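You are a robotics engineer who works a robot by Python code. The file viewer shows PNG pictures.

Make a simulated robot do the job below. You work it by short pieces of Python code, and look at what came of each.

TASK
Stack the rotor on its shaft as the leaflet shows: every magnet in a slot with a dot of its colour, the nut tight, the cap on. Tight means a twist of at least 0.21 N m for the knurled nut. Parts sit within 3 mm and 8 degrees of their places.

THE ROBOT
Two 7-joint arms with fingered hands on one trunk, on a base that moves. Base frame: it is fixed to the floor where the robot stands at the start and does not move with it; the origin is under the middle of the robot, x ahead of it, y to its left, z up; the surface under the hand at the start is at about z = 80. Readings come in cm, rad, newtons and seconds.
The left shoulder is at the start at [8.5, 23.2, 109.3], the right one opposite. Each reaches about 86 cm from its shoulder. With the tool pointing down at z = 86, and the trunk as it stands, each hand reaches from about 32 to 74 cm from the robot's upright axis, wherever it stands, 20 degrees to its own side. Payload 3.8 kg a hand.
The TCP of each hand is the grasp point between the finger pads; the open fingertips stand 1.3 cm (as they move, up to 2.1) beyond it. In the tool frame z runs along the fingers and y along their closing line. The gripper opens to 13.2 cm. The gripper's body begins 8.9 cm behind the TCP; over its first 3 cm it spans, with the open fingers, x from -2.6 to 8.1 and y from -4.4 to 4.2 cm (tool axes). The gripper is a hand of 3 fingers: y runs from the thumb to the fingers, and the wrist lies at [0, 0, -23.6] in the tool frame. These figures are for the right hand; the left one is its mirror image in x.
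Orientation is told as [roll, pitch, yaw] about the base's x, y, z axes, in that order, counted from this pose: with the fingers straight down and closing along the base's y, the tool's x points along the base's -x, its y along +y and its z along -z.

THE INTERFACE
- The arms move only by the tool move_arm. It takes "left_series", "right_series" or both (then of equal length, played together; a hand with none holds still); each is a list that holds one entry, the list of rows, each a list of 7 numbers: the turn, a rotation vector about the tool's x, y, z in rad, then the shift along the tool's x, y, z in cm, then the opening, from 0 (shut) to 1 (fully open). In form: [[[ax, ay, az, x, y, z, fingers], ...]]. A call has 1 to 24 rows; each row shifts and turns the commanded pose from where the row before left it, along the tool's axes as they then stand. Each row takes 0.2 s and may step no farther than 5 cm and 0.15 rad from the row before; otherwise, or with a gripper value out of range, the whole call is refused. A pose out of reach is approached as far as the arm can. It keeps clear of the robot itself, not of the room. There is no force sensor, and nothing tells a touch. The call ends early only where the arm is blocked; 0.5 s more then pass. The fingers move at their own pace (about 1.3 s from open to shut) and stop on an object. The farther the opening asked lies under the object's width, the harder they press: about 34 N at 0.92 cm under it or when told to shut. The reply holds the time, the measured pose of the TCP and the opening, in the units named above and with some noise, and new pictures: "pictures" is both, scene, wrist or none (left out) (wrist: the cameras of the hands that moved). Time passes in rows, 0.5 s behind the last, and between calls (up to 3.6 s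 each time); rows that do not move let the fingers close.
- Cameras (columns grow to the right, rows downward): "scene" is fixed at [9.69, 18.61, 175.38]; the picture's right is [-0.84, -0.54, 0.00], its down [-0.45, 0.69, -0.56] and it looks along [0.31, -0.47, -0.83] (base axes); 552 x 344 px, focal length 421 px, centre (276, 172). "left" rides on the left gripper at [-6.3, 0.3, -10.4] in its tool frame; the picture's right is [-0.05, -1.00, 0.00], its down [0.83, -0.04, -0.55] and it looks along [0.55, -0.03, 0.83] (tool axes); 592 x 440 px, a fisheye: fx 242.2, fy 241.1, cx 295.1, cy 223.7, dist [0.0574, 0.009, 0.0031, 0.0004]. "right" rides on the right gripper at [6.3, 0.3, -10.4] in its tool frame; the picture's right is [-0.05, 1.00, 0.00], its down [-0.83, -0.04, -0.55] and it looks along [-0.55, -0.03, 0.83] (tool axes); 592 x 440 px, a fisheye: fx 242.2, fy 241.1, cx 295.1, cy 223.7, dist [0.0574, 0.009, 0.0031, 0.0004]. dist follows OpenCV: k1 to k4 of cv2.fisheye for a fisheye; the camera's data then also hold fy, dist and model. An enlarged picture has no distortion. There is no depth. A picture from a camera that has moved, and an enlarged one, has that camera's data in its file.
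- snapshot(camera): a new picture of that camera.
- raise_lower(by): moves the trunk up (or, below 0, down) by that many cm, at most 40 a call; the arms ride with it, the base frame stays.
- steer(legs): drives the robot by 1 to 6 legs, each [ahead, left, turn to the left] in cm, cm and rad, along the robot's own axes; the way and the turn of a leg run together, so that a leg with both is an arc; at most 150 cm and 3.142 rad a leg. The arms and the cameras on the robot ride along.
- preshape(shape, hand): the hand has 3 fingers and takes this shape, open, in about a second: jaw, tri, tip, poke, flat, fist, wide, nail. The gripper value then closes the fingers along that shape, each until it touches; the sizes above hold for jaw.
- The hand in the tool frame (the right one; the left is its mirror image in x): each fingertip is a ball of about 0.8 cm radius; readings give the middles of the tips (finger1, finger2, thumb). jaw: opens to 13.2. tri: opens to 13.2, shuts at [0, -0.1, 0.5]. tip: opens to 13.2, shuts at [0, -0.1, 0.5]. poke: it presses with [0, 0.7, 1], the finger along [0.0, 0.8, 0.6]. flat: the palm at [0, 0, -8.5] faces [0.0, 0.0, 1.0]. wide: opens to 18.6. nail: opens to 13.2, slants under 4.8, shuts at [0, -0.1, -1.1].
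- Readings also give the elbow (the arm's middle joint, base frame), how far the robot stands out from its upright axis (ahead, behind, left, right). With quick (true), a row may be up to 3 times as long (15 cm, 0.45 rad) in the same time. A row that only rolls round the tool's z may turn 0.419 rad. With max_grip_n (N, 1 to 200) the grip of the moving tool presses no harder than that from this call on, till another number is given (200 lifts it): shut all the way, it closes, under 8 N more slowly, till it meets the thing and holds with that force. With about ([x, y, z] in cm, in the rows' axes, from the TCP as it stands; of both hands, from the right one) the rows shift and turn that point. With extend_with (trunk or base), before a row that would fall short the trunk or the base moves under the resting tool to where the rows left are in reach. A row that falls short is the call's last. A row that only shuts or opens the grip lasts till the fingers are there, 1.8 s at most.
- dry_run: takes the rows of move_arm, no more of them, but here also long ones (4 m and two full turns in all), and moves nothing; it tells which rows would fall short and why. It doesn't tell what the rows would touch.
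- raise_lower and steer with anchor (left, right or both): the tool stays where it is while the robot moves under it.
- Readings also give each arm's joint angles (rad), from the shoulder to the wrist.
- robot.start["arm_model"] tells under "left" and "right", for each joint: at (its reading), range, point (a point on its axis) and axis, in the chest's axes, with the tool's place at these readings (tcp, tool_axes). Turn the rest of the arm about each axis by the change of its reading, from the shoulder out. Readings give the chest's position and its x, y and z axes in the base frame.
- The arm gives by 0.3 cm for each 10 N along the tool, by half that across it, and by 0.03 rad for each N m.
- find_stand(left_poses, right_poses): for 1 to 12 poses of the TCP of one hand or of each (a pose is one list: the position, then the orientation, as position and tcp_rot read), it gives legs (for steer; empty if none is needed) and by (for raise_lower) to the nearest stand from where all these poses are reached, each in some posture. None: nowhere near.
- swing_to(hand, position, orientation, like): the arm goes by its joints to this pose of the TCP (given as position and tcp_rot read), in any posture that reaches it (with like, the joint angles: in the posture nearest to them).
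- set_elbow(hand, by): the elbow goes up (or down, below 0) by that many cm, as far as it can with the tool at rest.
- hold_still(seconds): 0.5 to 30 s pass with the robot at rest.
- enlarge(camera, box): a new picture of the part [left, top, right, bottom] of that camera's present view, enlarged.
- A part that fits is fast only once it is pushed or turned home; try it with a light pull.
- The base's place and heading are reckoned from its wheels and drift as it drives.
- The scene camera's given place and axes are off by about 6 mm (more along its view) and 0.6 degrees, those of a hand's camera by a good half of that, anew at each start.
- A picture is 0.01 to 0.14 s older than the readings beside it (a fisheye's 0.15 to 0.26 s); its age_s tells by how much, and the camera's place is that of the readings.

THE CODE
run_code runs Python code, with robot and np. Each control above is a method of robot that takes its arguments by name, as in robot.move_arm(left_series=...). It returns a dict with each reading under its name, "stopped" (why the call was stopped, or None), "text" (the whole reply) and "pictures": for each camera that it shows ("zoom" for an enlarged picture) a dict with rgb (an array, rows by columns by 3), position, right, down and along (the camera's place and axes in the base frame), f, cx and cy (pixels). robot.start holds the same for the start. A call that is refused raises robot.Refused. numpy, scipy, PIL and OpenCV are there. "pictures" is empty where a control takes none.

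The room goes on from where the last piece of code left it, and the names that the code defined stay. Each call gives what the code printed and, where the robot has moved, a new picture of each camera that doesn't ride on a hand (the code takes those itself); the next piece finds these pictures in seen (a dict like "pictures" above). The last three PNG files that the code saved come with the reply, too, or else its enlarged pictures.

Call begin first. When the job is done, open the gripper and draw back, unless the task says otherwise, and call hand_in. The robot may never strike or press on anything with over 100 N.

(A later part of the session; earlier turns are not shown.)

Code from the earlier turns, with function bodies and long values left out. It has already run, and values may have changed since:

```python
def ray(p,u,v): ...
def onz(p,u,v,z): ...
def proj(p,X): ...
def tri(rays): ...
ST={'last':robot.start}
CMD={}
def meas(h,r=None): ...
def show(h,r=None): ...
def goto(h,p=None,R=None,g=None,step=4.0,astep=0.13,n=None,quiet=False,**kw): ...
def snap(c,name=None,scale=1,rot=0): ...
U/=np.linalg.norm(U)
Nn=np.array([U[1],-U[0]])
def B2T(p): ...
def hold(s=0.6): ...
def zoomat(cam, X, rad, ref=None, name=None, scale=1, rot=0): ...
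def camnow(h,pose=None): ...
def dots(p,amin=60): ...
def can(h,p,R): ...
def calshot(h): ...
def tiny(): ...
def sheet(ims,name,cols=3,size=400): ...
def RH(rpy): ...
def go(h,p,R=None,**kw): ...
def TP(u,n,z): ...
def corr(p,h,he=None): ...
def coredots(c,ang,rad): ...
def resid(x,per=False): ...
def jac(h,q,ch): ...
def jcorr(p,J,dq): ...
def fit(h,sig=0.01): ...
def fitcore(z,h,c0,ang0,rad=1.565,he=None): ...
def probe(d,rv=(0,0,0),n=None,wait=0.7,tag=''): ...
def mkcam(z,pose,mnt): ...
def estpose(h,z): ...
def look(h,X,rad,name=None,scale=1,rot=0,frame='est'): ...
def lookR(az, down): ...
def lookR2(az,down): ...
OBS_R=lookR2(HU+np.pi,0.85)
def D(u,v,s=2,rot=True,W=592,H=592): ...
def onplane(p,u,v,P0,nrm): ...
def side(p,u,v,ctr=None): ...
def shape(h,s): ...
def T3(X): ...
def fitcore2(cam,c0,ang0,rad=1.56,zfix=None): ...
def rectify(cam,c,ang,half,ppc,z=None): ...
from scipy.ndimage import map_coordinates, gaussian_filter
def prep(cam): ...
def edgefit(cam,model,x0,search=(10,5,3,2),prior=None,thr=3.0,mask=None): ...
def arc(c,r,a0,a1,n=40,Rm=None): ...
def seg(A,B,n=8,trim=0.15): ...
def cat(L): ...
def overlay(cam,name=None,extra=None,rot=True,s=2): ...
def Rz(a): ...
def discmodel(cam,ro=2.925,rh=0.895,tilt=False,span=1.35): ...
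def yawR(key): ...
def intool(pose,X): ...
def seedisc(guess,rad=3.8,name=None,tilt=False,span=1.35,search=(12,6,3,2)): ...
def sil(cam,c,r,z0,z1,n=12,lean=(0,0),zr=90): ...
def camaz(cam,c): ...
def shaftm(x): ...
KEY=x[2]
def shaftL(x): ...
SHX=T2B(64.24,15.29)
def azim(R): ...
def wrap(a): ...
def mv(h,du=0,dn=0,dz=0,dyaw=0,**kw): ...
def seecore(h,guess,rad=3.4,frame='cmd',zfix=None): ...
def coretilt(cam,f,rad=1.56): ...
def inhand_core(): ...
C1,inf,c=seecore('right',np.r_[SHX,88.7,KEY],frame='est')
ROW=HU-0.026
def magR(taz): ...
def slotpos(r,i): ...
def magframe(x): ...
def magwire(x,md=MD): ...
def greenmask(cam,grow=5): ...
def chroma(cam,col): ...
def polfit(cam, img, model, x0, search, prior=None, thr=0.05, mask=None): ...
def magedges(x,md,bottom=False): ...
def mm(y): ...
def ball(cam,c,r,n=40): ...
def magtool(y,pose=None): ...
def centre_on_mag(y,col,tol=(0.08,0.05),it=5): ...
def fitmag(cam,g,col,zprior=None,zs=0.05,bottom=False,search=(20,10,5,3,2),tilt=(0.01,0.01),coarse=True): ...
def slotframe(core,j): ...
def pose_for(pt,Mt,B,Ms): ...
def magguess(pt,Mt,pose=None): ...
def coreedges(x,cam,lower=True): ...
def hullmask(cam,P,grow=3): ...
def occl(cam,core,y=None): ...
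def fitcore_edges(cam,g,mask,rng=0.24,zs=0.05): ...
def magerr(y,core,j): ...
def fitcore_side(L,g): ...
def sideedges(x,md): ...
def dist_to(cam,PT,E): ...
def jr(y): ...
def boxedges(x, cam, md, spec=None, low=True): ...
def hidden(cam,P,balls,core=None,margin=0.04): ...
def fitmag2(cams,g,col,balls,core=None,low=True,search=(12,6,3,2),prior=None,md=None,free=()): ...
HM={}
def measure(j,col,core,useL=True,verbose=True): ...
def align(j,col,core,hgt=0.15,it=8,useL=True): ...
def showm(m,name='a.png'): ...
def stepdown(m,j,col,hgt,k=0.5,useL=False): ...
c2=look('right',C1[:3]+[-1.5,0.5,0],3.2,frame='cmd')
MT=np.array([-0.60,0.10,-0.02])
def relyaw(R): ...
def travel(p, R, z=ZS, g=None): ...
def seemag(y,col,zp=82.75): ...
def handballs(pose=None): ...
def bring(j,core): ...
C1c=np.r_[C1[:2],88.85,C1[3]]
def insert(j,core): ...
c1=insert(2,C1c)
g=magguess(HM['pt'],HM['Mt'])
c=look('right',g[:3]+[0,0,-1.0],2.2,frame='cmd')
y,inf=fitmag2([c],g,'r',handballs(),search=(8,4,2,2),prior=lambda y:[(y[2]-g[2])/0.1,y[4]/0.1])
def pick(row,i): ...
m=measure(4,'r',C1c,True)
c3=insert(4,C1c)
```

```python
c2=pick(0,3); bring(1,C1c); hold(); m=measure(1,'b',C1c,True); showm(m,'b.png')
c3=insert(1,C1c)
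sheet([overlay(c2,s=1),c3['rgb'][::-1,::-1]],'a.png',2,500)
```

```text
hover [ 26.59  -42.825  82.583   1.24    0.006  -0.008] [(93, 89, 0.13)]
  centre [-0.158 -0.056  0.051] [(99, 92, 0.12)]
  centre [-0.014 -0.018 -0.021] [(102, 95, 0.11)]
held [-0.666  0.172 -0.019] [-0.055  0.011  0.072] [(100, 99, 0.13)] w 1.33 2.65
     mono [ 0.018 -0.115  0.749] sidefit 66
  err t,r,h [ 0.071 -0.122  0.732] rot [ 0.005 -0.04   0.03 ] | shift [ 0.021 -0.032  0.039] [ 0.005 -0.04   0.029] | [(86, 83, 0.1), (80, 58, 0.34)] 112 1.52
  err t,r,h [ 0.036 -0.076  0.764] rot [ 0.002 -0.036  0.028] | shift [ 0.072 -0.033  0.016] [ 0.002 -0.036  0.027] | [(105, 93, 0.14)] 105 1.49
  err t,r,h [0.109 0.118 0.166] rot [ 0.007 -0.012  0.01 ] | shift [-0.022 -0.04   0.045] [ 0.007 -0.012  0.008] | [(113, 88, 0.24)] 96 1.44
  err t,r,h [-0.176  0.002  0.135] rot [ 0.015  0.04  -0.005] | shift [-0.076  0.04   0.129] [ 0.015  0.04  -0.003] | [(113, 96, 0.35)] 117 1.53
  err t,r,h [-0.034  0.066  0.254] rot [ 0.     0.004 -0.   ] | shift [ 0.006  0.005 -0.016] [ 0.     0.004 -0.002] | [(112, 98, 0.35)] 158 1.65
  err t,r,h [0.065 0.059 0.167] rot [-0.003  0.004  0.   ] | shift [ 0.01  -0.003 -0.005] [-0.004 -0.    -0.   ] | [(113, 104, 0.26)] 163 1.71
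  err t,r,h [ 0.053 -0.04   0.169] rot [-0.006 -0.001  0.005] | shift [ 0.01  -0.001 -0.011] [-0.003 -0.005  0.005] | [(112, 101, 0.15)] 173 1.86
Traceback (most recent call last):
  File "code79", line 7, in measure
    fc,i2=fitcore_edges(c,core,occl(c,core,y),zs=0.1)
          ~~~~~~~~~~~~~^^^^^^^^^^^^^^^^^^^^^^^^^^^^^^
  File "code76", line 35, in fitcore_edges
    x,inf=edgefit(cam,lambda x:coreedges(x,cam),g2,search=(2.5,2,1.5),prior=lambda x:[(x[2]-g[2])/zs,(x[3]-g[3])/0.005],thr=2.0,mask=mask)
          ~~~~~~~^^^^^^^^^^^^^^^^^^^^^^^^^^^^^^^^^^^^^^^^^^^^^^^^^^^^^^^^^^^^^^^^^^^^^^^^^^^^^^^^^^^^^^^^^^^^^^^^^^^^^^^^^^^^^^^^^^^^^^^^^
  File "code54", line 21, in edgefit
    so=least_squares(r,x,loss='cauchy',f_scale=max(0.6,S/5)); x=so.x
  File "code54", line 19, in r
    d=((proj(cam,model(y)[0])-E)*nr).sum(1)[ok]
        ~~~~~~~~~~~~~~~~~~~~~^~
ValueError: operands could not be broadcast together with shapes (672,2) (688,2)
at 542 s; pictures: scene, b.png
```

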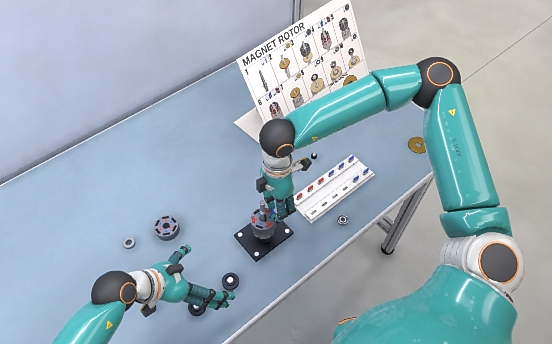

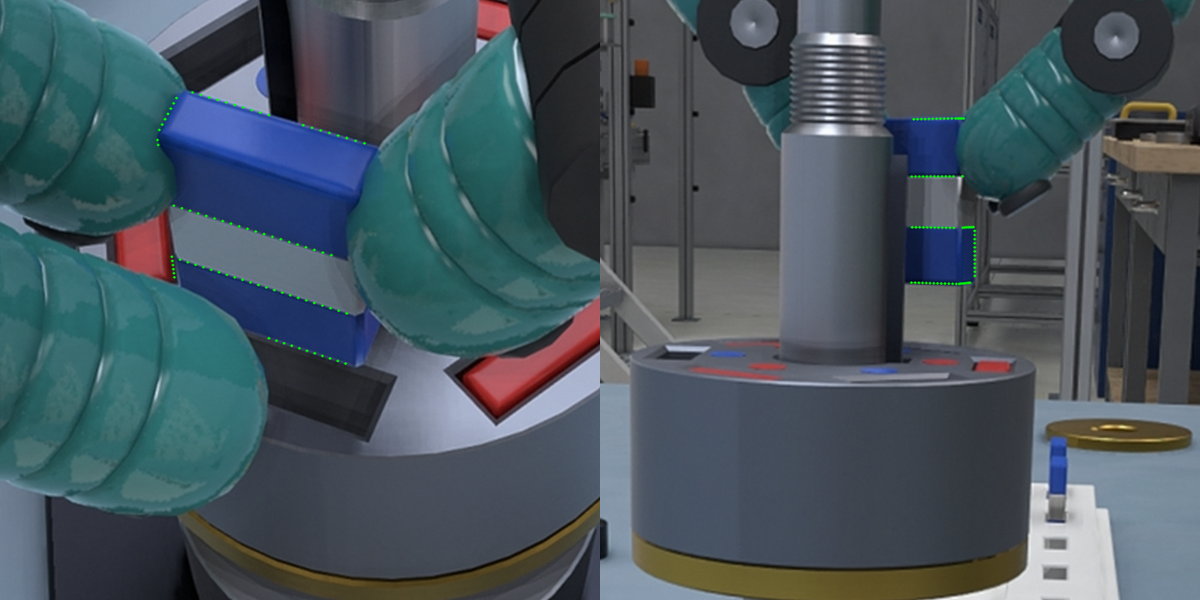

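```python
def coreedges(x,cam,lower=True):
    c=x[:3]; L=[]; x0=cam.setdefault('core0',np.array(x)); az=camaz(cam,x0)
    for j in range(6):
        a=x[3]+j*np.pi/3; r=np.array([np.cos(a),np.sin(a),0]); t=np.array([r[1],-r[0],0]); S=c+2.3*r
        a0=x0[3]+j*np.pi/3; r0=np.array([np.cos(a0),np.sin(a0),0]); t0=np.array([r0[1],-r0[0],0]); v=cam['position']-(x0[:3]+2.3*r0)
        for (hw,ht,dz,inner) in [(0.895,0.345,0,False),(0.83,0.28,-0.075,True)]:
            K=[S+sa*hw*t+sb*ht*r+[0,0,dz] for sa,sb in [(-1,-1),(1,-1),(1,1),(-1,1)]]
            for k,(n,out) in enumerate([(16,-r0),(6,t0),(16,r0),(6,-t0)]):
                if inner and out@v>0.5: continue
                L.append(seg(K[k],K[(k+1)%4],n,0.08))
        L.append(arc(c+1.56*r,0.27,0,2*np.pi*15/16,16))
    L.append(arc(c,2.9,0,2*np.pi,140))
    if lower: L.append(arc(c+[0,0,-2.49],2.925,az-1.0,az+1.0,40))
    return cat(L)
def fitcore_grid(cam,g,mask,rng=0.26):
    sm=prep(cam); gx=np.stack([np.gradient(s,axis=1) for s in sm],-1); gy=np.stack([np.gradient(s,axis=0) for s in sm],-1)
    gs=np.arange(-rng,rng+1e-6,0.01); H,W=mask.shape; best=None
    for dz in (-0.2,-0.1,0,0.1,0.2):
        g1=g.copy(); v=cam['position']-g[:3]; g1[:3]+=v/v[2]*dz
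        P,T=coreedges(g1,cam); uv=proj(cam,P); t=proj(cam,P+0.01*T)-uv; t/=np.linalg.norm(t,axis=1)[:,None]; nr=np.c_[-t[:,1],t[:,0]]
        Jx=(proj(cam,P+[0.1,0,0])-uv)/0.1; Jy=(proj(cam,P+[0,0.1,0])-uv)/0.1; sc=np.zeros((len(gs),len(gs)))
        for i,a in enumerate(gs):
            q=uv[None]+a*Jx[None]+gs[:,None,None]*Jy[None]; ui=np.clip(np.round(q[...,0]).astype(int),0,W-1); vi=np.clip(np.round(q[...,1]).astype(int),0,H-1)
            v=np.minimum(np.linalg.norm(gx[vi,ui]*nr[None,:,0,None]+gy[vi,ui]*nr[None,:,1,None],axis=-1),7)
            v[mask[vi,ui]|(ui==0)|(ui==W-1)|(vi==0)|(vi==H-1)]=1.5
            sc[i]=v.sum(1)
        sc=gaussian_filter(sc,0.6); i,j=np.unravel_index(sc.argmax(),sc.shape)
        if best is None or sc.max()>best[0]: best=(sc.max(),g1+[gs[i],gs[j],0,0],sc.max()/np.median(sc))
    return best[1],best[2]
def fitcore_edges(cam,g,mask,rng=0.26,zs=0.05):
    cam['core0']=np.array(g); g2,pk=fitcore_grid(cam,g,mask,rng)
    x,inf=edgefit(cam,lambda x:coreedges(x,cam),g2,search=(2.5,2,1.5,1.5),prior=lambda x:[(x[2]-g2[2])/0.2,(x[3]-g[3])/0.01],thr=2.0,mask=mask)
    inf['peak']=round(float(pk),2); return x,inf
hold(); print(CMD['right'][0]); m=measure(1,'b',C1c,True); print(m['fc']); showm(m,'b.png')
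fc,i2=fitcore_edges(m['c'],C1c,occl(m['c'],C1c,m['y'])); overlay(m['c'],'a.png')
```

```text
[ 36.103 -22.71   91.248]
     mono [-0.046 -0.025  0.171] sidefit 123
  err t,r,h [-0.066  0.007  0.211] rot [-0.008 -0.004  0.007] | shift [ 0.04  -0.001 -0.063] [-0.002 -0.003  0.001] | [(111, 96, 0.34), (79, 64, 0.5)] 161 1.63
[ 37.929 -20.486  88.615   2.815]
at 542 s; pictures: scene, b.png, a.png
```

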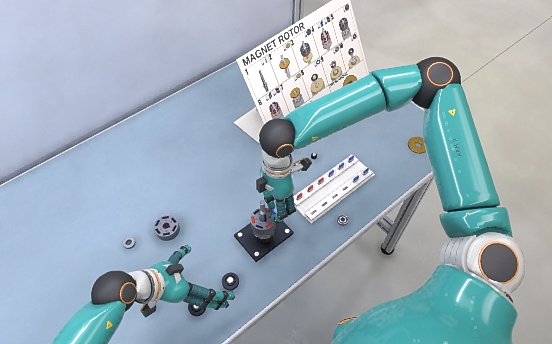

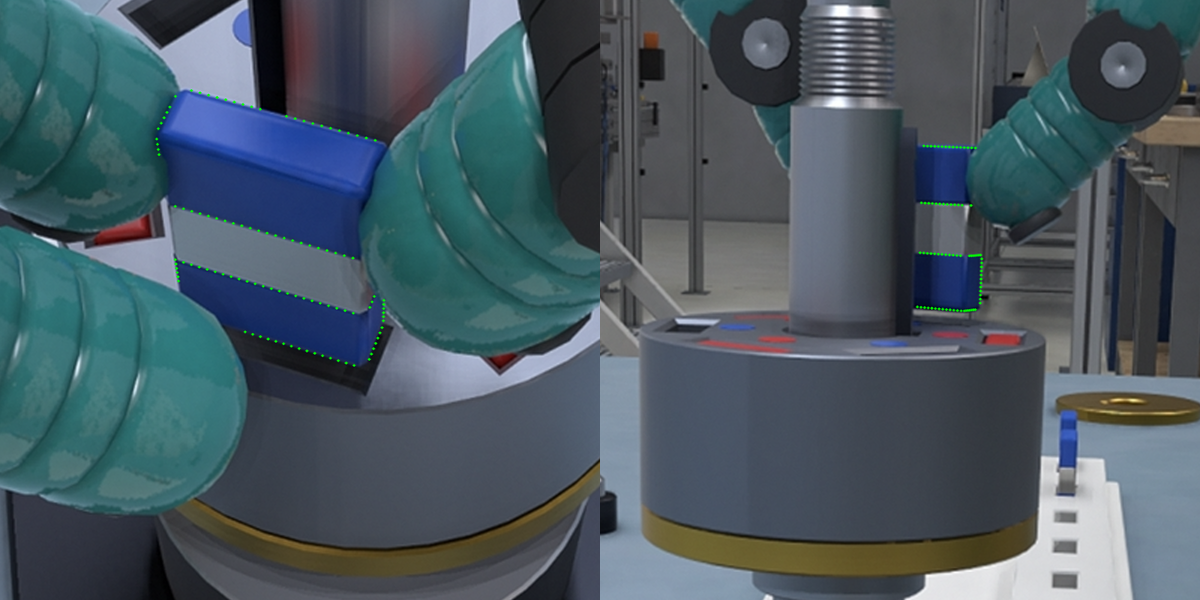

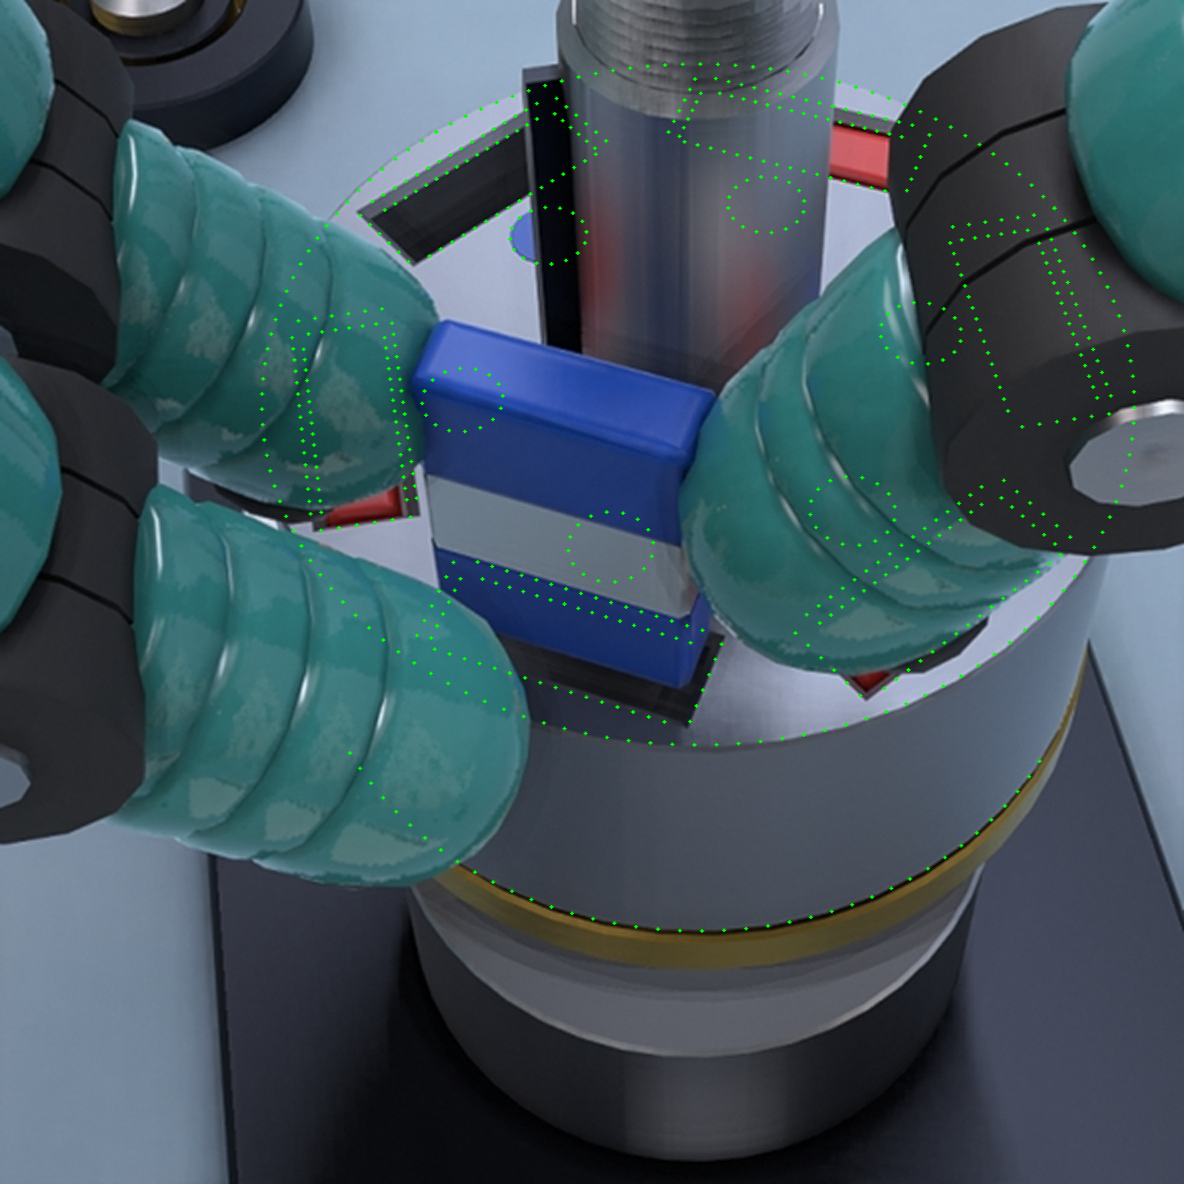

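```python
C1c=np.r_[C1[:2],88.75,C1[3]]
HM.update(pt=m['pt'],Mt=m['Mt'])
c1=insert(1,m['fc'])
c2=pick(0,4); bring(3,C1c); c3=insert(3,C1c)
sheet([c1['rgb'][::-1,::-1],overlay(c2,s=1),c3['rgb'][::-1,::-1]],'a.png',3,450)
```

```text
err t,r,h [-0.048 -0.023  0.156] rot [-0.003  0.001  0.004] | shift [-0.046  0.001  0.066] [ 0.005  0.004 -0.003] | [(112, 96, 0.25)] 165 1.55
  err t,r,h [ 0.034 -0.058 -0.306] rot [-0.003  0.003  0.012] | shift [ 0.015 -0.003 -0.01 ] [0.001 0.002 0.005] | [(87, 76, 0.13)] 133 1.52
  err t,r,h [-0.012  0.014 -0.643] rot [-0.054 -0.026  0.014] | shift [ 0.071 -0.004 -0.071] [-0.051 -0.027  0.011] | [(80, 68, 0.1)] 144 1.47
seated colour [0.55 0.54 0.61 0.6  0.5  0.5 ] above [0.14 0.59 0.13]
hover [ 25.275 -46.513  82.697   1.237   0.011  -0.006] [(94, 90, 0.13)]
  centre [-0.069 -0.036 -0.112] [(100, 92, 0.08)]
held [-0.646  0.067  0.119] [-0.032  0.02   0.025] [(92, 90, 0.13)] w 1.38 2.63
  err t,r,h [ 0.038 -0.065  0.883] rot [0.02  0.017 0.05 ] | shift [ 0.021 -0.02   0.081] [0.02  0.017 0.042] | [(125, 111, 0.36)] 202 1.76
  err t,r,h [0.009 0.112 0.146] rot [ 0.008 -0.034  0.   ] | shift [ 0.035  0.001 -0.037] [ 0.008 -0.034 -0.003] | [(118, 80, 0.37)] 156 1.47
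  err t,r,h [ 0.047 -0.03   0.109] rot [ 0.006  0.002 -0.002] | shift [-0.051  0.004  0.067] [ 0.006  0.002 -0.   ] | [(119, 82, 0.38)] 175 1.55
  err t,r,h [ 0.005  0.051 -0.121] rot [-0.003 -0.005  0.008] | shift [ 0.086 -0.013 -0.11 ] [-0.009 -0.008  0.01 ] | [(88, 74, 0.23)] 157 1.48
  err t,r,h [ 0.078  0.085 -0.893] rot [ 0.084 -0.018  0.024] | shift [ 0.004 -0.023 -0.028] [ 0.078 -0.02   0.028] | [(60, 48, 0.22)] 120 1.39
seated colour [0.55 0.56 0.56 0.59 0.52 0.6 ] above [0.12 0.12 0.1 ]
at 583 s; pictures: scene, a.png
```

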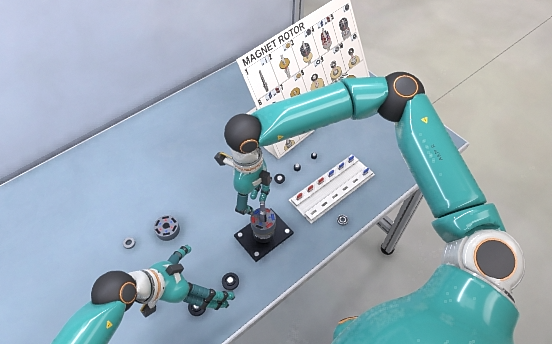

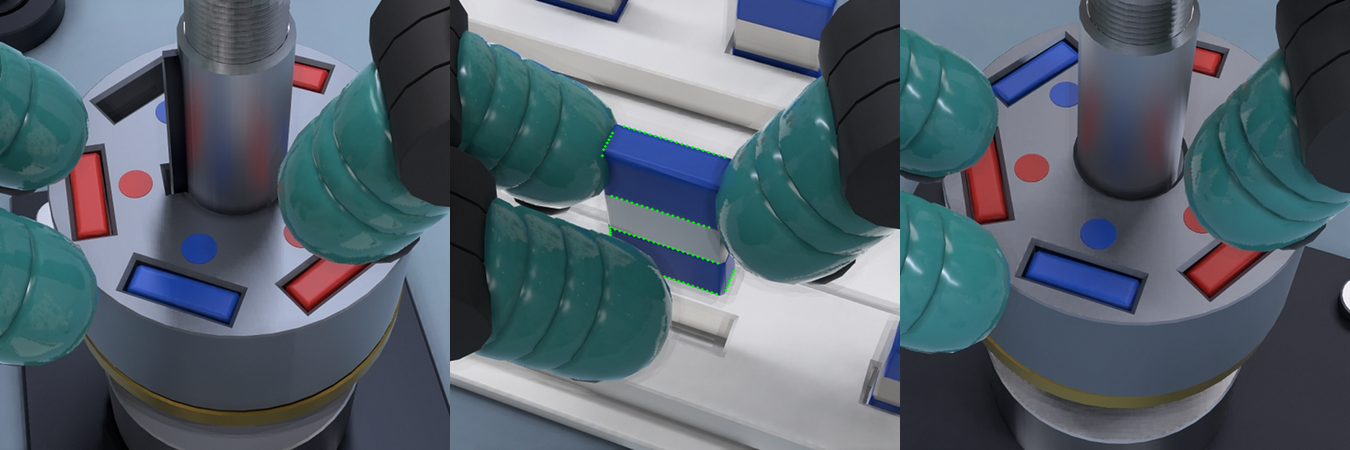

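```python
MT=np.array([-0.60,0.10,-0.08])
c2=pick(0,5); bring(5,C1c); print(ST['last']['right_joint angles']); c3=insert(5,C1c)
sheet([overlay(c2,s=1),c3['rgb'][::-1,::-1]],'a.png',2,450)
```

```text
hover [ 23.941 -50.088  82.656   1.231   0.009  -0.003] [(94, 91, 0.13)]
  centre [-0.057 -0.084 -0.066] [(100, 91, 0.11)]
  centre [ 0.013 -0.014  0.016] [(102, 93, 0.12)]
held [-0.59  -0.173 -0.052] [ 0.012  0.021 -0.139] [(101, 93, 0.15)] w 0.87 2.5700000000000003
[2.096, 0.824, -1.323, 1.709, -1.3, 1.689, -2.67]
  err t,r,h [-0.206 -0.173  0.935] rot [ 0.012  0.083 -0.001] | shift [ 0.016  0.039 -0.087] [0.012 0.083 0.001] | [(101, 90, 0.25)] 83 1.45
  err t,r,h [-0.109  0.092  0.269] rot [ 0.004  0.025 -0.01 ] | shift [-0.002  0.028 -0.02 ] [ 0.004  0.025 -0.018] | [(104, 87, 0.28)] 157 1.55
  err t,r,h [ 0.066 -0.097  0.123] rot [ 0.005  0.021 -0.024] | shift [-0.093  0.074  0.066] [ 0.005  0.021 -0.027] | [(120, 110, 0.25)] 167 1.58
  err t,r,h [-0.094 -0.026  0.144] rot [ 0.008  0.063 -0.003] | shift [-0.018  0.029 -0.015] [ 0.008  0.063 -0.005] | [(117, 105, 0.27)] 145 1.49
  err t,r,h [0.124 0.027 0.127] rot [-0.007 -0.056 -0.005] | shift [ 0.043 -0.004  0.022] [-0.006 -0.056  0.003] | [(119, 110, 0.27)] 154 1.46
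  err t,r,h [-0.133  0.074  0.19 ] rot [0.003 0.032 0.003] | shift [-0.022 -0.002 -0.025] [ 0.003  0.032 -0.001] | [(116, 98, 0.27)] 162 1.48
  err t,r,h [ 0.033 -0.074  0.19 ] rot [-0.003 -0.017  0.009] | shift [ 0.005 -0.02   0.009] [-0.003 -0.017  0.006] | [(115, 106, 0.28)] 166 1.55
  err t,r,h [0.051 0.012 0.122] rot [-0.003  0.001 -0.003] | shift [ 0.019 -0.015 -0.039] [-0.003  0.001 -0.003] | [(116, 110, 0.25)] 169 1.54
  err t,r,h [-0.028  0.053 -0.261] rot [-0.025 -0.004  0.019] | shift [ 0.029  0.034 -0.009] [-0.022 -0.005  0.019] | [(84, 78, 0.04)] 158 1.52
  err t,r,h [-0.001  0.054 -0.547] rot [-0.021 -0.016  0.016] | shift [ 0.041  0.02  -0.033] [-0.018 -0.017  0.017] | [(79, 73, 0.01)] 150 1.53
seated colour [0.51 0.55 0.56 0.56 0.51 0.53] above [0.13 0.52 0.13]
at 631 s; pictures: scene, a.png
```

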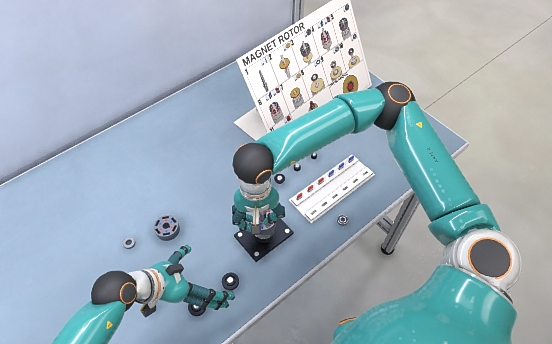

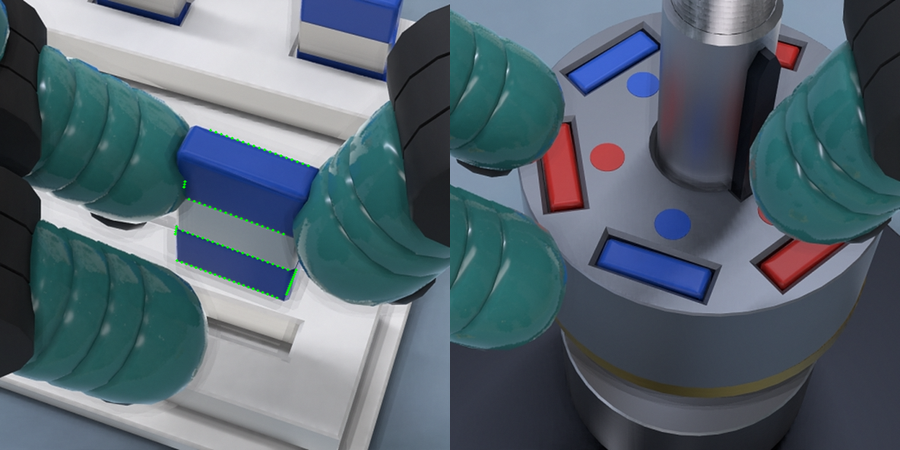

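```python
travel(TP(64.2,20,100),RH((0,0,0.05)),g=0.6); hold()
f,inf,c=seecore('right',np.r_[C1[:3],KEY],rad=3.4,frame='est'); print(f,inf)
L=look('left',C1[:3]+[0,0,-0.5],3.8)
sheet([c['rgb'][::-1,::-1],L['rgb'][::-1,::-1]],'a.png',2,592)
travel(TP(42,6,100),RH((0,0,0.3)))
```

```text
[ 37.889 -20.565  90.371   2.82 ] (np.float64(10.03), 6)
at 644 s; pictures: scene, a.png
```

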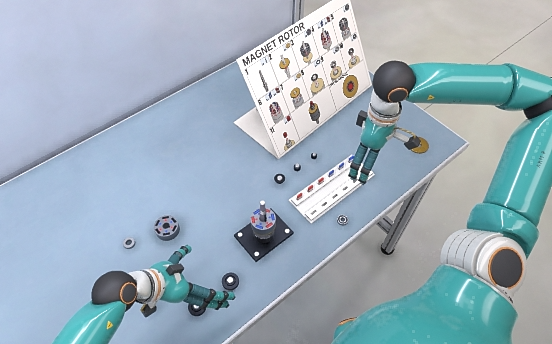

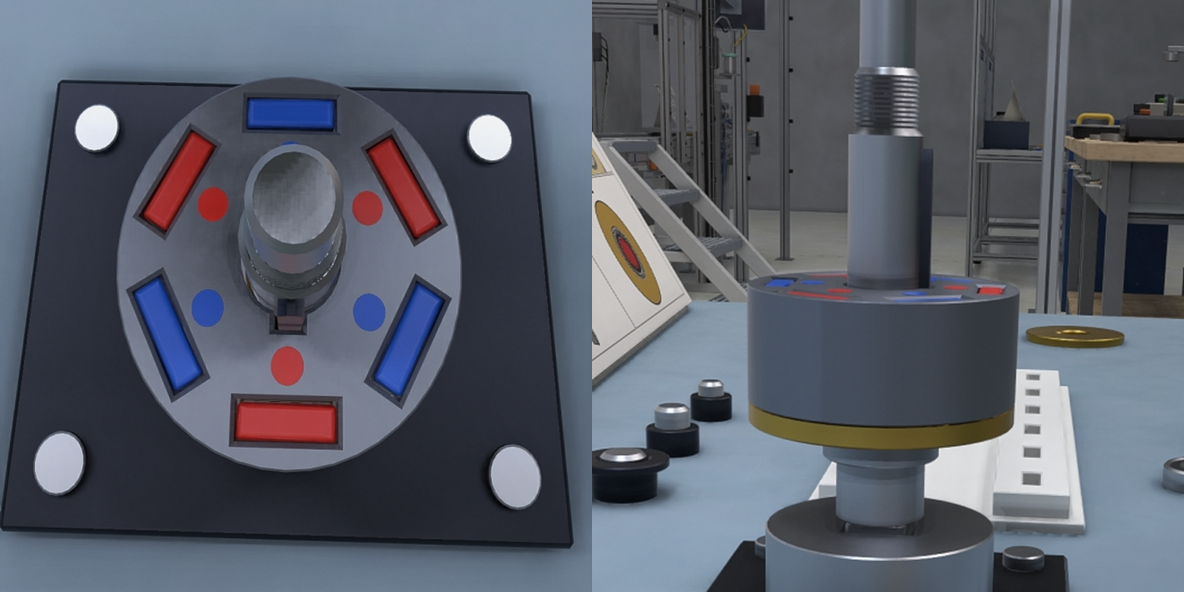

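```python
cA=np.array([59.0,-9.03,82.45,-2.914])
go('left',TP(88,22,97),RH((0,0,0.8)),quiet=True)
go('left',np.r_[cA[:2],92],RH((0,0,0.2)),quiet=True,g=0.58)
go('left',np.r_[cA[:2],85],quiet=True,step=2.5); hold()
f,inf,c=seecore('left',cA); print(f,inf,intool(CMD['left'],f[:3]))
goto('left',np.r_[f[:2],f[2]-0.55]-CMD['left'][1]@[0,0.1,0],step=1,quiet=True); hold()
f,inf,c=seecore('left',f); print(f,inf,intool(CMD['left'],f[:3]))
goto('left',g=0.0,max_grip_n=18,quiet=True); hold(); show('left'); zg=meas('left')[0][2]; zc=CMD['left'][0][2]
mv('left',dz=2.5,step=1); hold(); f[2]+=2.5
f,inf,c=seecore('left',f,rad=4.2); print(f,inf,intool(CMD['left'],f[:3]))
go('left',TP(73,27,zc+2.5),quiet=True,step=2)
goto('left',TP(73,27,zc+0.3),quiet=True,step=1); hold(); show('left')
mv('left',dz=-0.3-(meas('left')[0][2]-0.3-zg)*0.7-0.05,step=0.2); hold(); show('left'); print(zg)
p=snap('left','a.png',1.2)
```

```text
[58.797 -8.935 82.624 -2.914] (np.float64(0.14), 6) [0.212 0.074 2.376]
[58.666 -9.027 82.545 -2.915] (np.float64(0.13), 6) [ 0.12  -0.006 -0.471]
left t 653.6 pos [59.11, -9.11, 82.01] rot [0.005, -0.001, -0.106] w 5.11 stop None
[58.633 -8.953 85.026 -2.919] (np.float64(0.22), 6) [ 0.161  0.065 -0.451]
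left t 658.1 pos [51.83, -15.78, 82.16] rot [0.003, 0.001, -0.106] w 5.13 stop None
left t 659.4 pos [51.88, -15.66, 81.9] rot [0.003, 0.001, -0.106] w 5.13 stop None
82.01
at 659 s; pictures: scene, a.png
```

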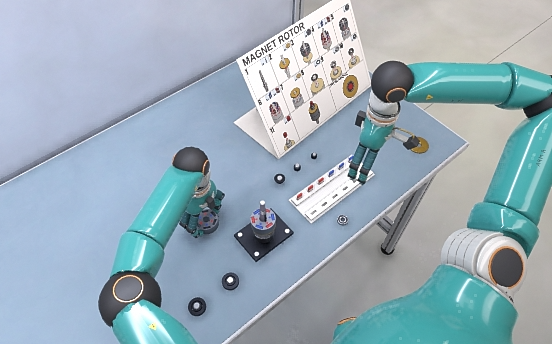

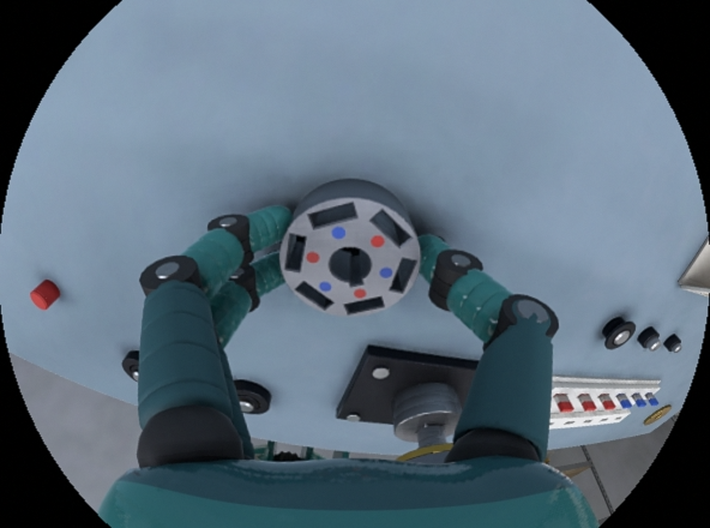

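```python
goto('left',g=0.56,quiet=True); mv('left',dz=6,step=2); hold()
cA2,inf,c=seecore('left',np.r_[TP(73,27,82.45),-2.914],frame='est'); print(cA2,inf)
NUT=TP(91.0,35.0,81.0)
go('left',NUT+[0,0,7],quiet=True,g=0.35); hold()
N1=look('left',NUT,2.5,'a.png',1.5)
go('left',NUT+[0,0,5],RH((0,0,1.7)),quiet=True); hold()
N2=look('left',NUT,2.5,'b.png',1.5)
```

```text
[ 51.708 -15.684  82.421  -2.918] (np.float64(0.04), 6)
at 668 s; pictures: scene, a.png, b.png
```

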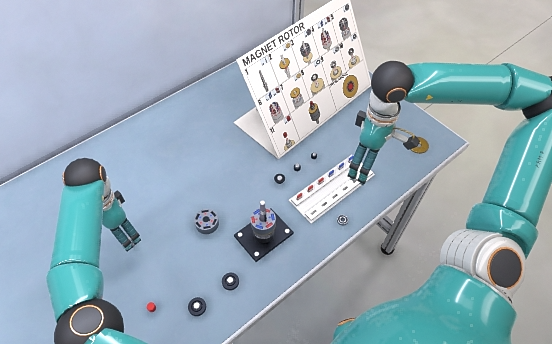

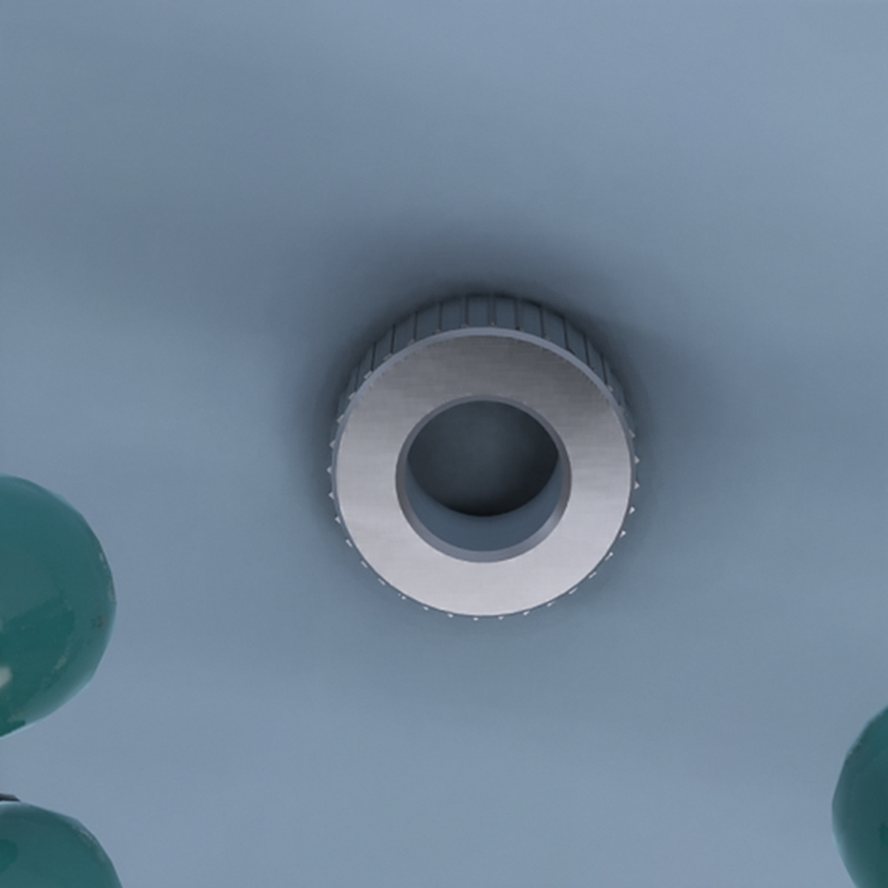

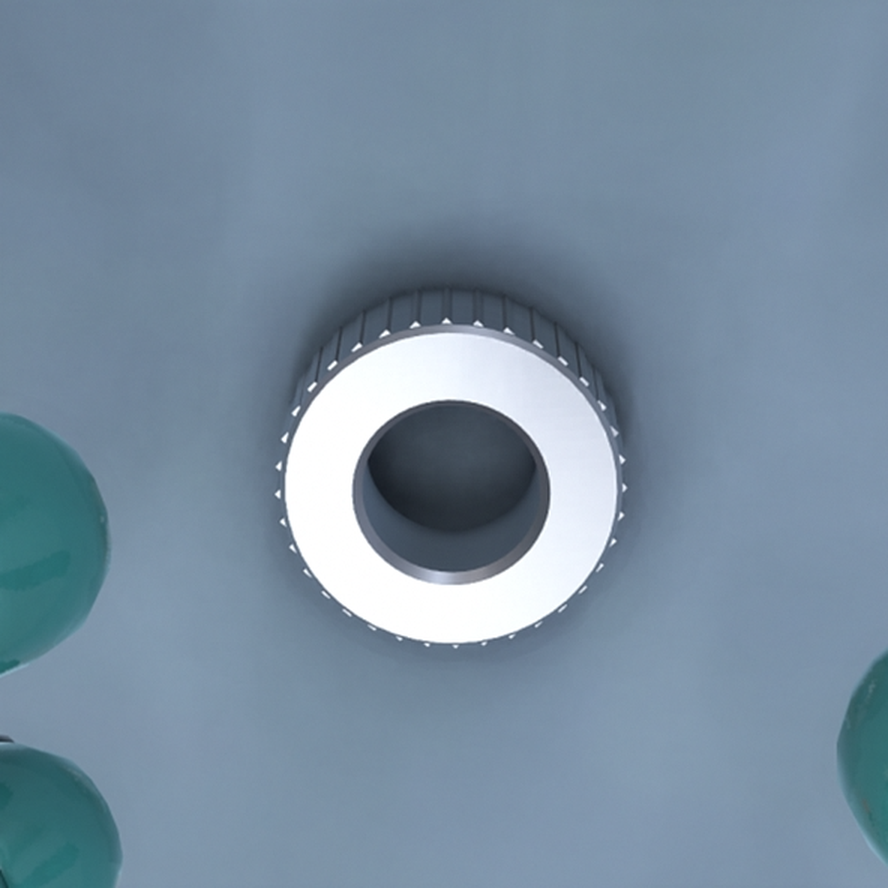

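```python
X,e=tri([ray(N1,*D(483,478,1.5,False)),ray(N2,*D(451,491,1.5,False))]); print(X,T3(X),e)
def ringm(ro,ri): return lambda x: cat([arc(x[:3],ro if ro else x[3],0,2*np.pi,70),arc(x[:3],ri if ri else x[4],0,2*np.pi,50)])
for N in (N1,N2):
    f,inf=edgefit(N,ringm(0,0),np.r_[X,1.27,0.76],search=(6,3,2),prior=lambda x:[(x[2]-X[2])*100]); print(f,inf)
# height: near bottom edge
v=N2['position'][:2]-f[:2]; v/=np.linalg.norm(v)
print('bottom',side(N2,*D(449,287,1.5,False),f[:2]+1.33*v), 'outer',np.linalg.norm(onz(N2,*D(276,494,1.5,False),X[2]-.1)-onz(N2,*D(627,487,1.5,False),X[2]-.1))/2,'bore',np.linalg.norm(onz(N2,*D(364,485,1.5,False),X[2]-.1)-onz(N2,*D(538,485,1.5,False),X[2]-.1))/2)
NUTX=f[:3].copy()
```

```text
[64.475 -1.15  80.851] [90.745 34.949 80.851] [0.024, 0.024]
[64.43  -1.163 80.851  1.348  0.809] {'med': 0.23, 'inl': 120, 'n': 120}
[64.489 -1.163 80.851  1.355  0.81 ] {'med': 0.03, 'inl': 120, 'n': 120}
bottom [-0.041 79.643] outer 1.4436341866327385 bore 0.7142415658275978
at 668 s; pictures: none, as the robot has not moved
```

```python
def seering(h,g,ro,ri,rad=2.6,frame='cmd',search=(20,10,5,3,2),zs=0.3):
    c=look(h,g[:3],rad,frame=frame); f,inf=edgefit(c,ringm(ro,ri),g[:3],search=search,prior=lambda x:[(x[2]-g[2])/zs],mask=greenmask(c,3)); return f,inf,c
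RN=(1.34,0.80)
go('left',np.r_[NUTX[:2],83.0]-CMD['left'][1]@[0,0.15,0],quiet=True,g=0.30,step=1.5); hold()
f,inf,c=seering('left',NUTX,*RN); print(f,inf,intool(CMD['left'],f)); show('left')
goto('left',np.r_[f[:2],f[2]+0.7]-CMD['left'][1]@[0,0.15,0],quiet=True,step=0.7); hold()
for k in range(4):
    f,inf,c=seering('left',f,*RN,search=(10,5,3,2)); print(round(CMD['left'][0][2],2),f,inf,intool(CMD['left'],f),ST['last']['left_position'][2],ST['last']['left_fingertips'])
    if k<3: mv('left',dz=-0.13); hold()
overlay(c,'a.png',rot=False,s=1.5)
```

```text
[64.32  -1.276 81.072] {'med': 0.24, 'inl': 120, 'n': 120} [0.14  0.296 1.928]
left t 669.2 pos [64.87, -1.02, 82.82] rot [0.0, -0.008, 1.394] w 3.9 stop None
81.77 [64.277 -1.167 81.116] {'med': 0.25, 'inl': 120, 'n': 120} [-0.099  0.211  0.656] 81.49 [[-1.26, 2.78, 0.58], [1.15, 2.67, 0.49], [-0.03, -2.88, 0.41]]
81.64 [64.271 -1.171 81.088] {'med': 0.25, 'inl': 120, 'n': 120} [-0.095  0.217  0.554] 81.49 [[-1.26, 2.78, 0.58], [1.15, 2.67, 0.49], [-0.03, -2.88, 0.41]]
81.51 [64.308 -1.165 80.999] {'med': 0.23, 'inl': 120, 'n': 120} [-0.107  0.181  0.513] 81.34 [[-1.19, 2.76, 0.44], [1.15, 2.67, 0.49], [-0.03, -2.88, 0.41]]
81.38 [64.292 -1.16  80.891] {'med': 0.24, 'inl': 120, 'n': 120} [-0.109  0.198  0.491] 81.33 [[-1.19, 2.76, 0.44], [1.15, 2.67, 0.49], [-0.03, -2.88, 0.41]]
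at 674 s; pictures: scene, a.png
```

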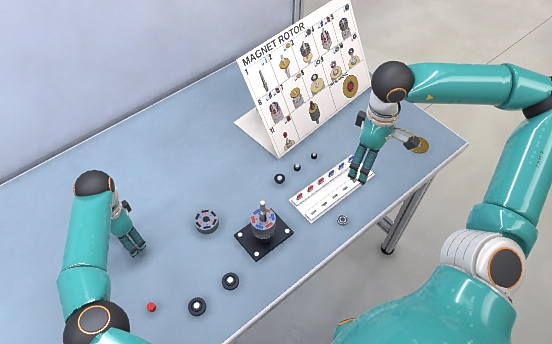

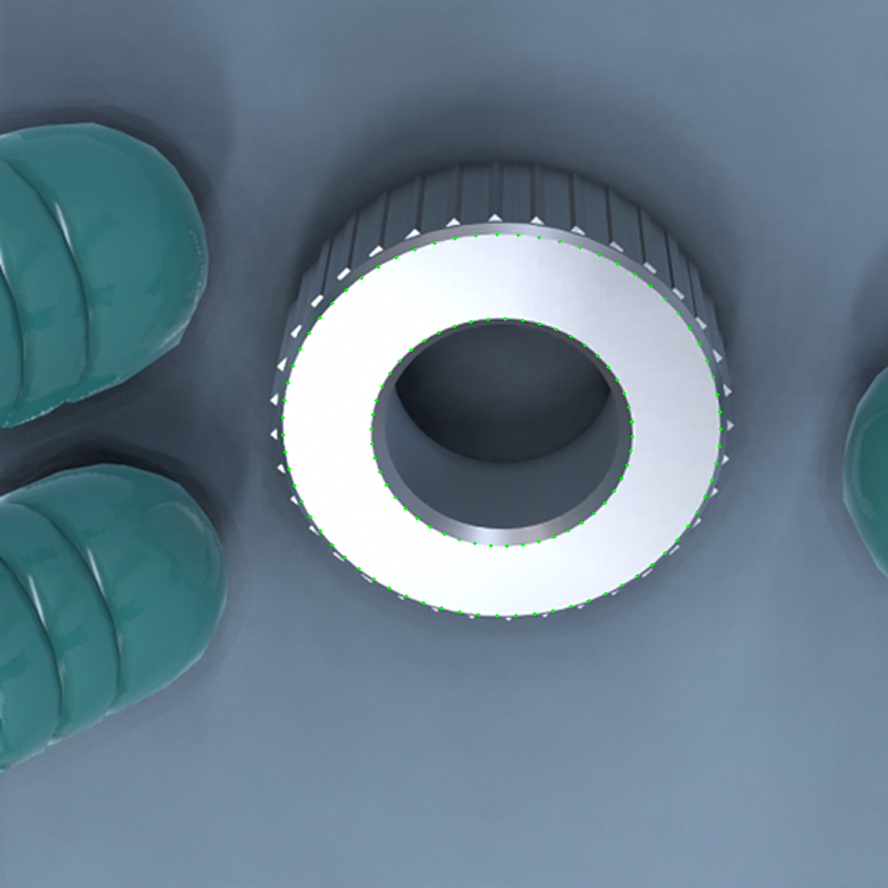

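```python
goto('left',g=0.0,max_grip_n=5,quiet=True); hold(0.8); show('left'); print(ST['last']['left_fingertips'])
f1,inf,c=seering('left',f,*RN); print(inf,intool(CMD['left'],f1)); im1=overlay(c,rot=False,s=1)
mv('left',dz=1.2,step=0.4); hold(1.0); show('left'); print(ST['last']['left_fingertips'])
g=f1+[0,0,1.2]; f2,inf,c=seering('left',g,*RN); print(inf,intool(CMD['left'],f2))
sheet([im1,overlay(c,rot=False,s=1)],'a.png',2,592)
```

```text
left t 675.4 pos [64.59, -1.34, 81.52] rot [0.002, -0.004, 1.395] w 2.11 stop None
[[-1.18, 2.01, 0.53], [1.22, 1.75, 0.76], [0.02, -2.16, 0.44]]
{'med': 0.24, 'inl': 113, 'n': 120} [-0.142  0.076  0.558]
left t 677.4 pos [64.7, -1.18, 82.28] rot [-0.001, -0.007, 1.394] w 2.09 stop None
[[-1.16, 1.75, 0.5], [1.15, 1.6, 0.48], [0.04, -1.99, 0.37]]
{'med': 0.26, 'inl': 89, 'n': 120} [-0.197  0.053  0.458]
at 677 s; pictures: scene, a.png
```

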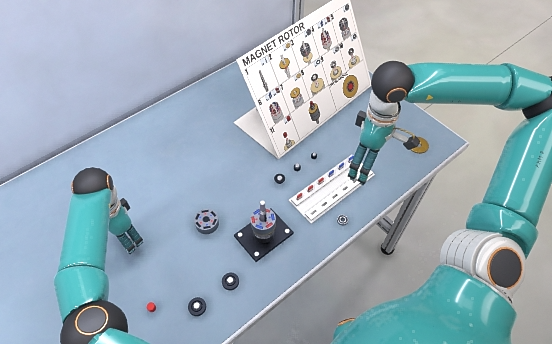

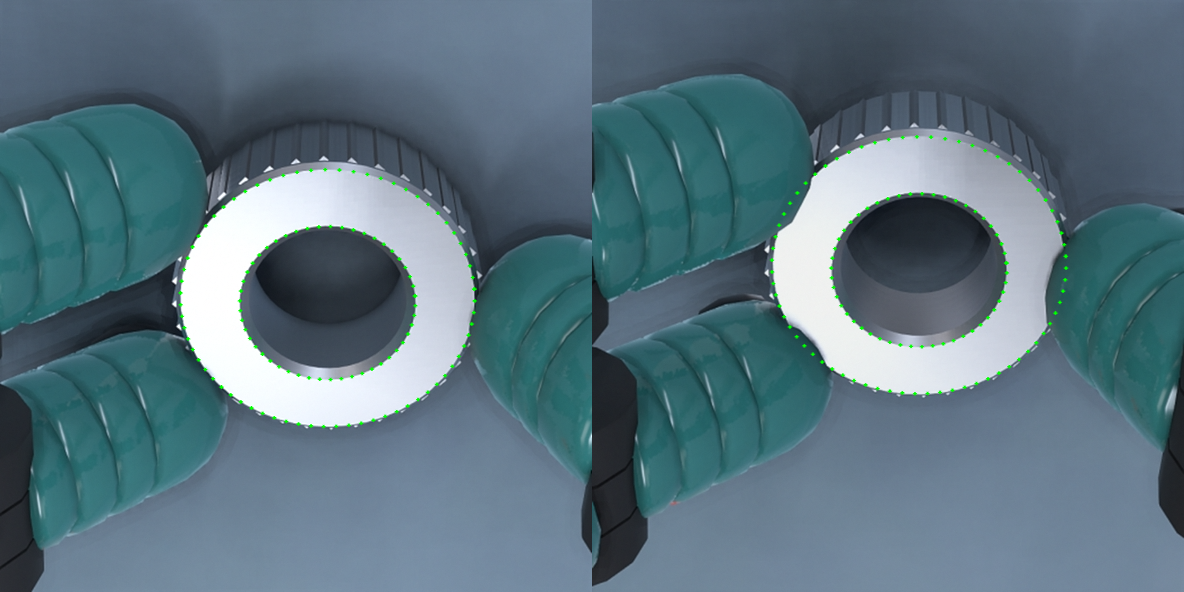

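```python
z0=CMD['left'][0][2]
go('left',TP(83,22,z0),quiet=True,step=1.5); hold(); show('left')
g=CMD['left'][0]+CMD['left'][1]@intool((np.r_[f2[:2]*0,0],np.eye(3)),[-0.197,0.053,0.458])
f,inf,c=seering('left',g,*RN,search=(10,5,3,2)); print(inf,intool(CMD['left'],f))
goto('left',np.r_[CMD['left'][0][:2],z0-(meas('left')[0][2]-81.4)],quiet=True,step=0.3); hold(); show('left')
goto('left',g=0.28,quiet=True); mv('left',dz=3,step=0.8); hold()
NUTX,inf,c=seering('left',TP(83,22,81.0),*RN,frame='est',search=(40,20,10,5,3,2)); print(NUTX,T3(NUTX),inf); overlay(c,'a.png',rot=False,s=1)
mv('left',dz=8,g=1.0); go('left',TP(95,14,97),OBS_R,quiet=True)
```

```text
left t 680.6 pos [50.02, -4.54, 82.22] rot [-0.001, -0.007, 1.394] w 2.08 stop None
{'med': 0.48, 'inl': 94, 'n': 120} [-0.192  0.052  0.483]
left t 682.3 pos [50.02, -4.59, 81.53] rot [-0.001, -0.007, 1.394] w 2.16 stop None
[49.913 -4.366 80.969] [83.323 22.015 80.969] {'med': 0.24, 'inl': 120, 'n': 120}
at 688 s; pictures: scene, a.png
```

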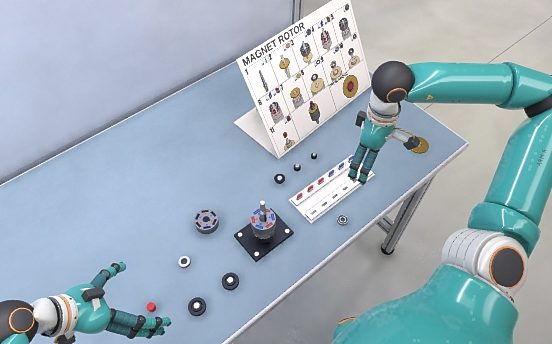

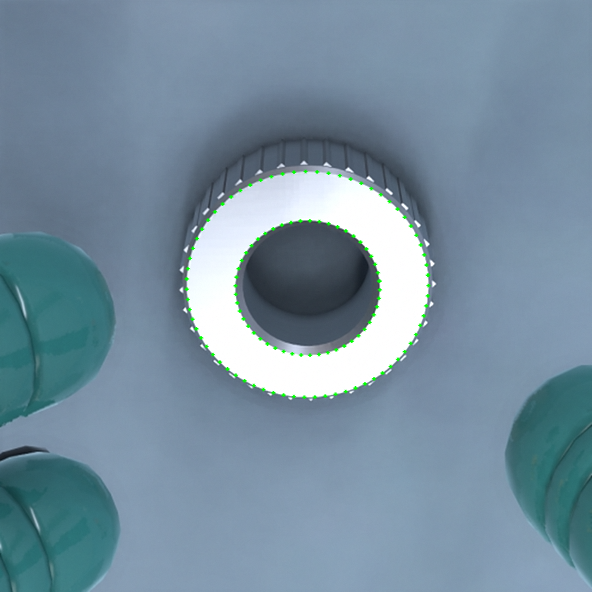

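```python
travel(cA2[:3],yawR(cA2[3]),g=0.58)
go('right',np.r_[cA2[:2],85],quiet=True,step=3); hold()
f,inf,c=seecore('right',cA2); print(f,inf,intool(CMD['right'],f[:3]))
goto('right',np.r_[f[:2],f[2]-0.45]-CMD['right'][1]@[0,0.1,0],yawR(f[3]),step=1,quiet=True); hold()
f,inf,c=seecore('right',f); print(f,inf,intool(CMD['right'],f[:3]),wrap(f[3]-azim(CMD['right'][1])))
assert np.abs(intool(CMD['right'],f[:3])-[0,.1,-.45]).max()<0.2
goto('right',g=0.0,max_grip_n=18,quiet=True); hold(); show('right')
mv('right',dz=3,step=1); hold(); f[2]+=3
f,inf,c=seecore('right',f,rad=4.2); held=intool(CMD['right'],f[:3]); dkey=wrap(f[3]-azim(CMD['right'][1])); print(held,dkey,inf,coretilt(c,f))
assert np.abs(held-[0,.1,-.45]).max()<0.25 and inf[1]==6
R=yawR(KEY-dkey); SHC=SHX+0.12*U+0.04*Nn
travel(np.r_[SHC,100.5]-R@np.r_[held[:2],0],R,z=100.5)
go('left',TP(81,15.3,90),OBS_R,quiet=True)
goto('right',np.r_[CMD['right'][0][:2],98.65],quiet=True,step=1); hold()
s,c=inhand_core()
c=look('right',CMD['right'][0]+R@held+[0,0,-2],4.5,frame='cmd')
overlay(c,'a.png',s=1.2,extra=np.vstack([arc(np.r_[SHC,88.75],2.9,0,6.28,60)[0]]))
L=look('left',np.r_[SHX,95.5],4,'b.png',2,180); show('right')
```

```text
[ 51.903 -15.751  82.382  -2.92 ] (np.float64(0.07), 6) [-0.176 -0.109  2.618]
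[ 51.872 -15.727  82.42   -2.923] (np.float64(0.07), 6) [ 0.026  0.13  -0.487] -0.0027176414067517918
right t 696.6 pos [51.77, -15.67, 81.99] rot [-0.002, 0.002, 0.227] w 5.12 stop None
[ 0.041  0.139 -0.493] -0.003870046839384411 (np.float64(0.05), 6) (array([ 51.857, -15.721,  85.422,  -2.924,   0.002,  -0.001]), np.float64(0.024863175113943745))
z 98.65 read [ 37.91 -20.73  98.99] shift [-0.022  0.002 -0.002] 0.0 (np.float64(0.07), 6)
right t 703.9 pos [37.91, -20.73, 98.99] rot [-0.007, 0.002, -0.314] w 5.12 stop None
at 704 s; pictures: scene, a.png, b.png
```

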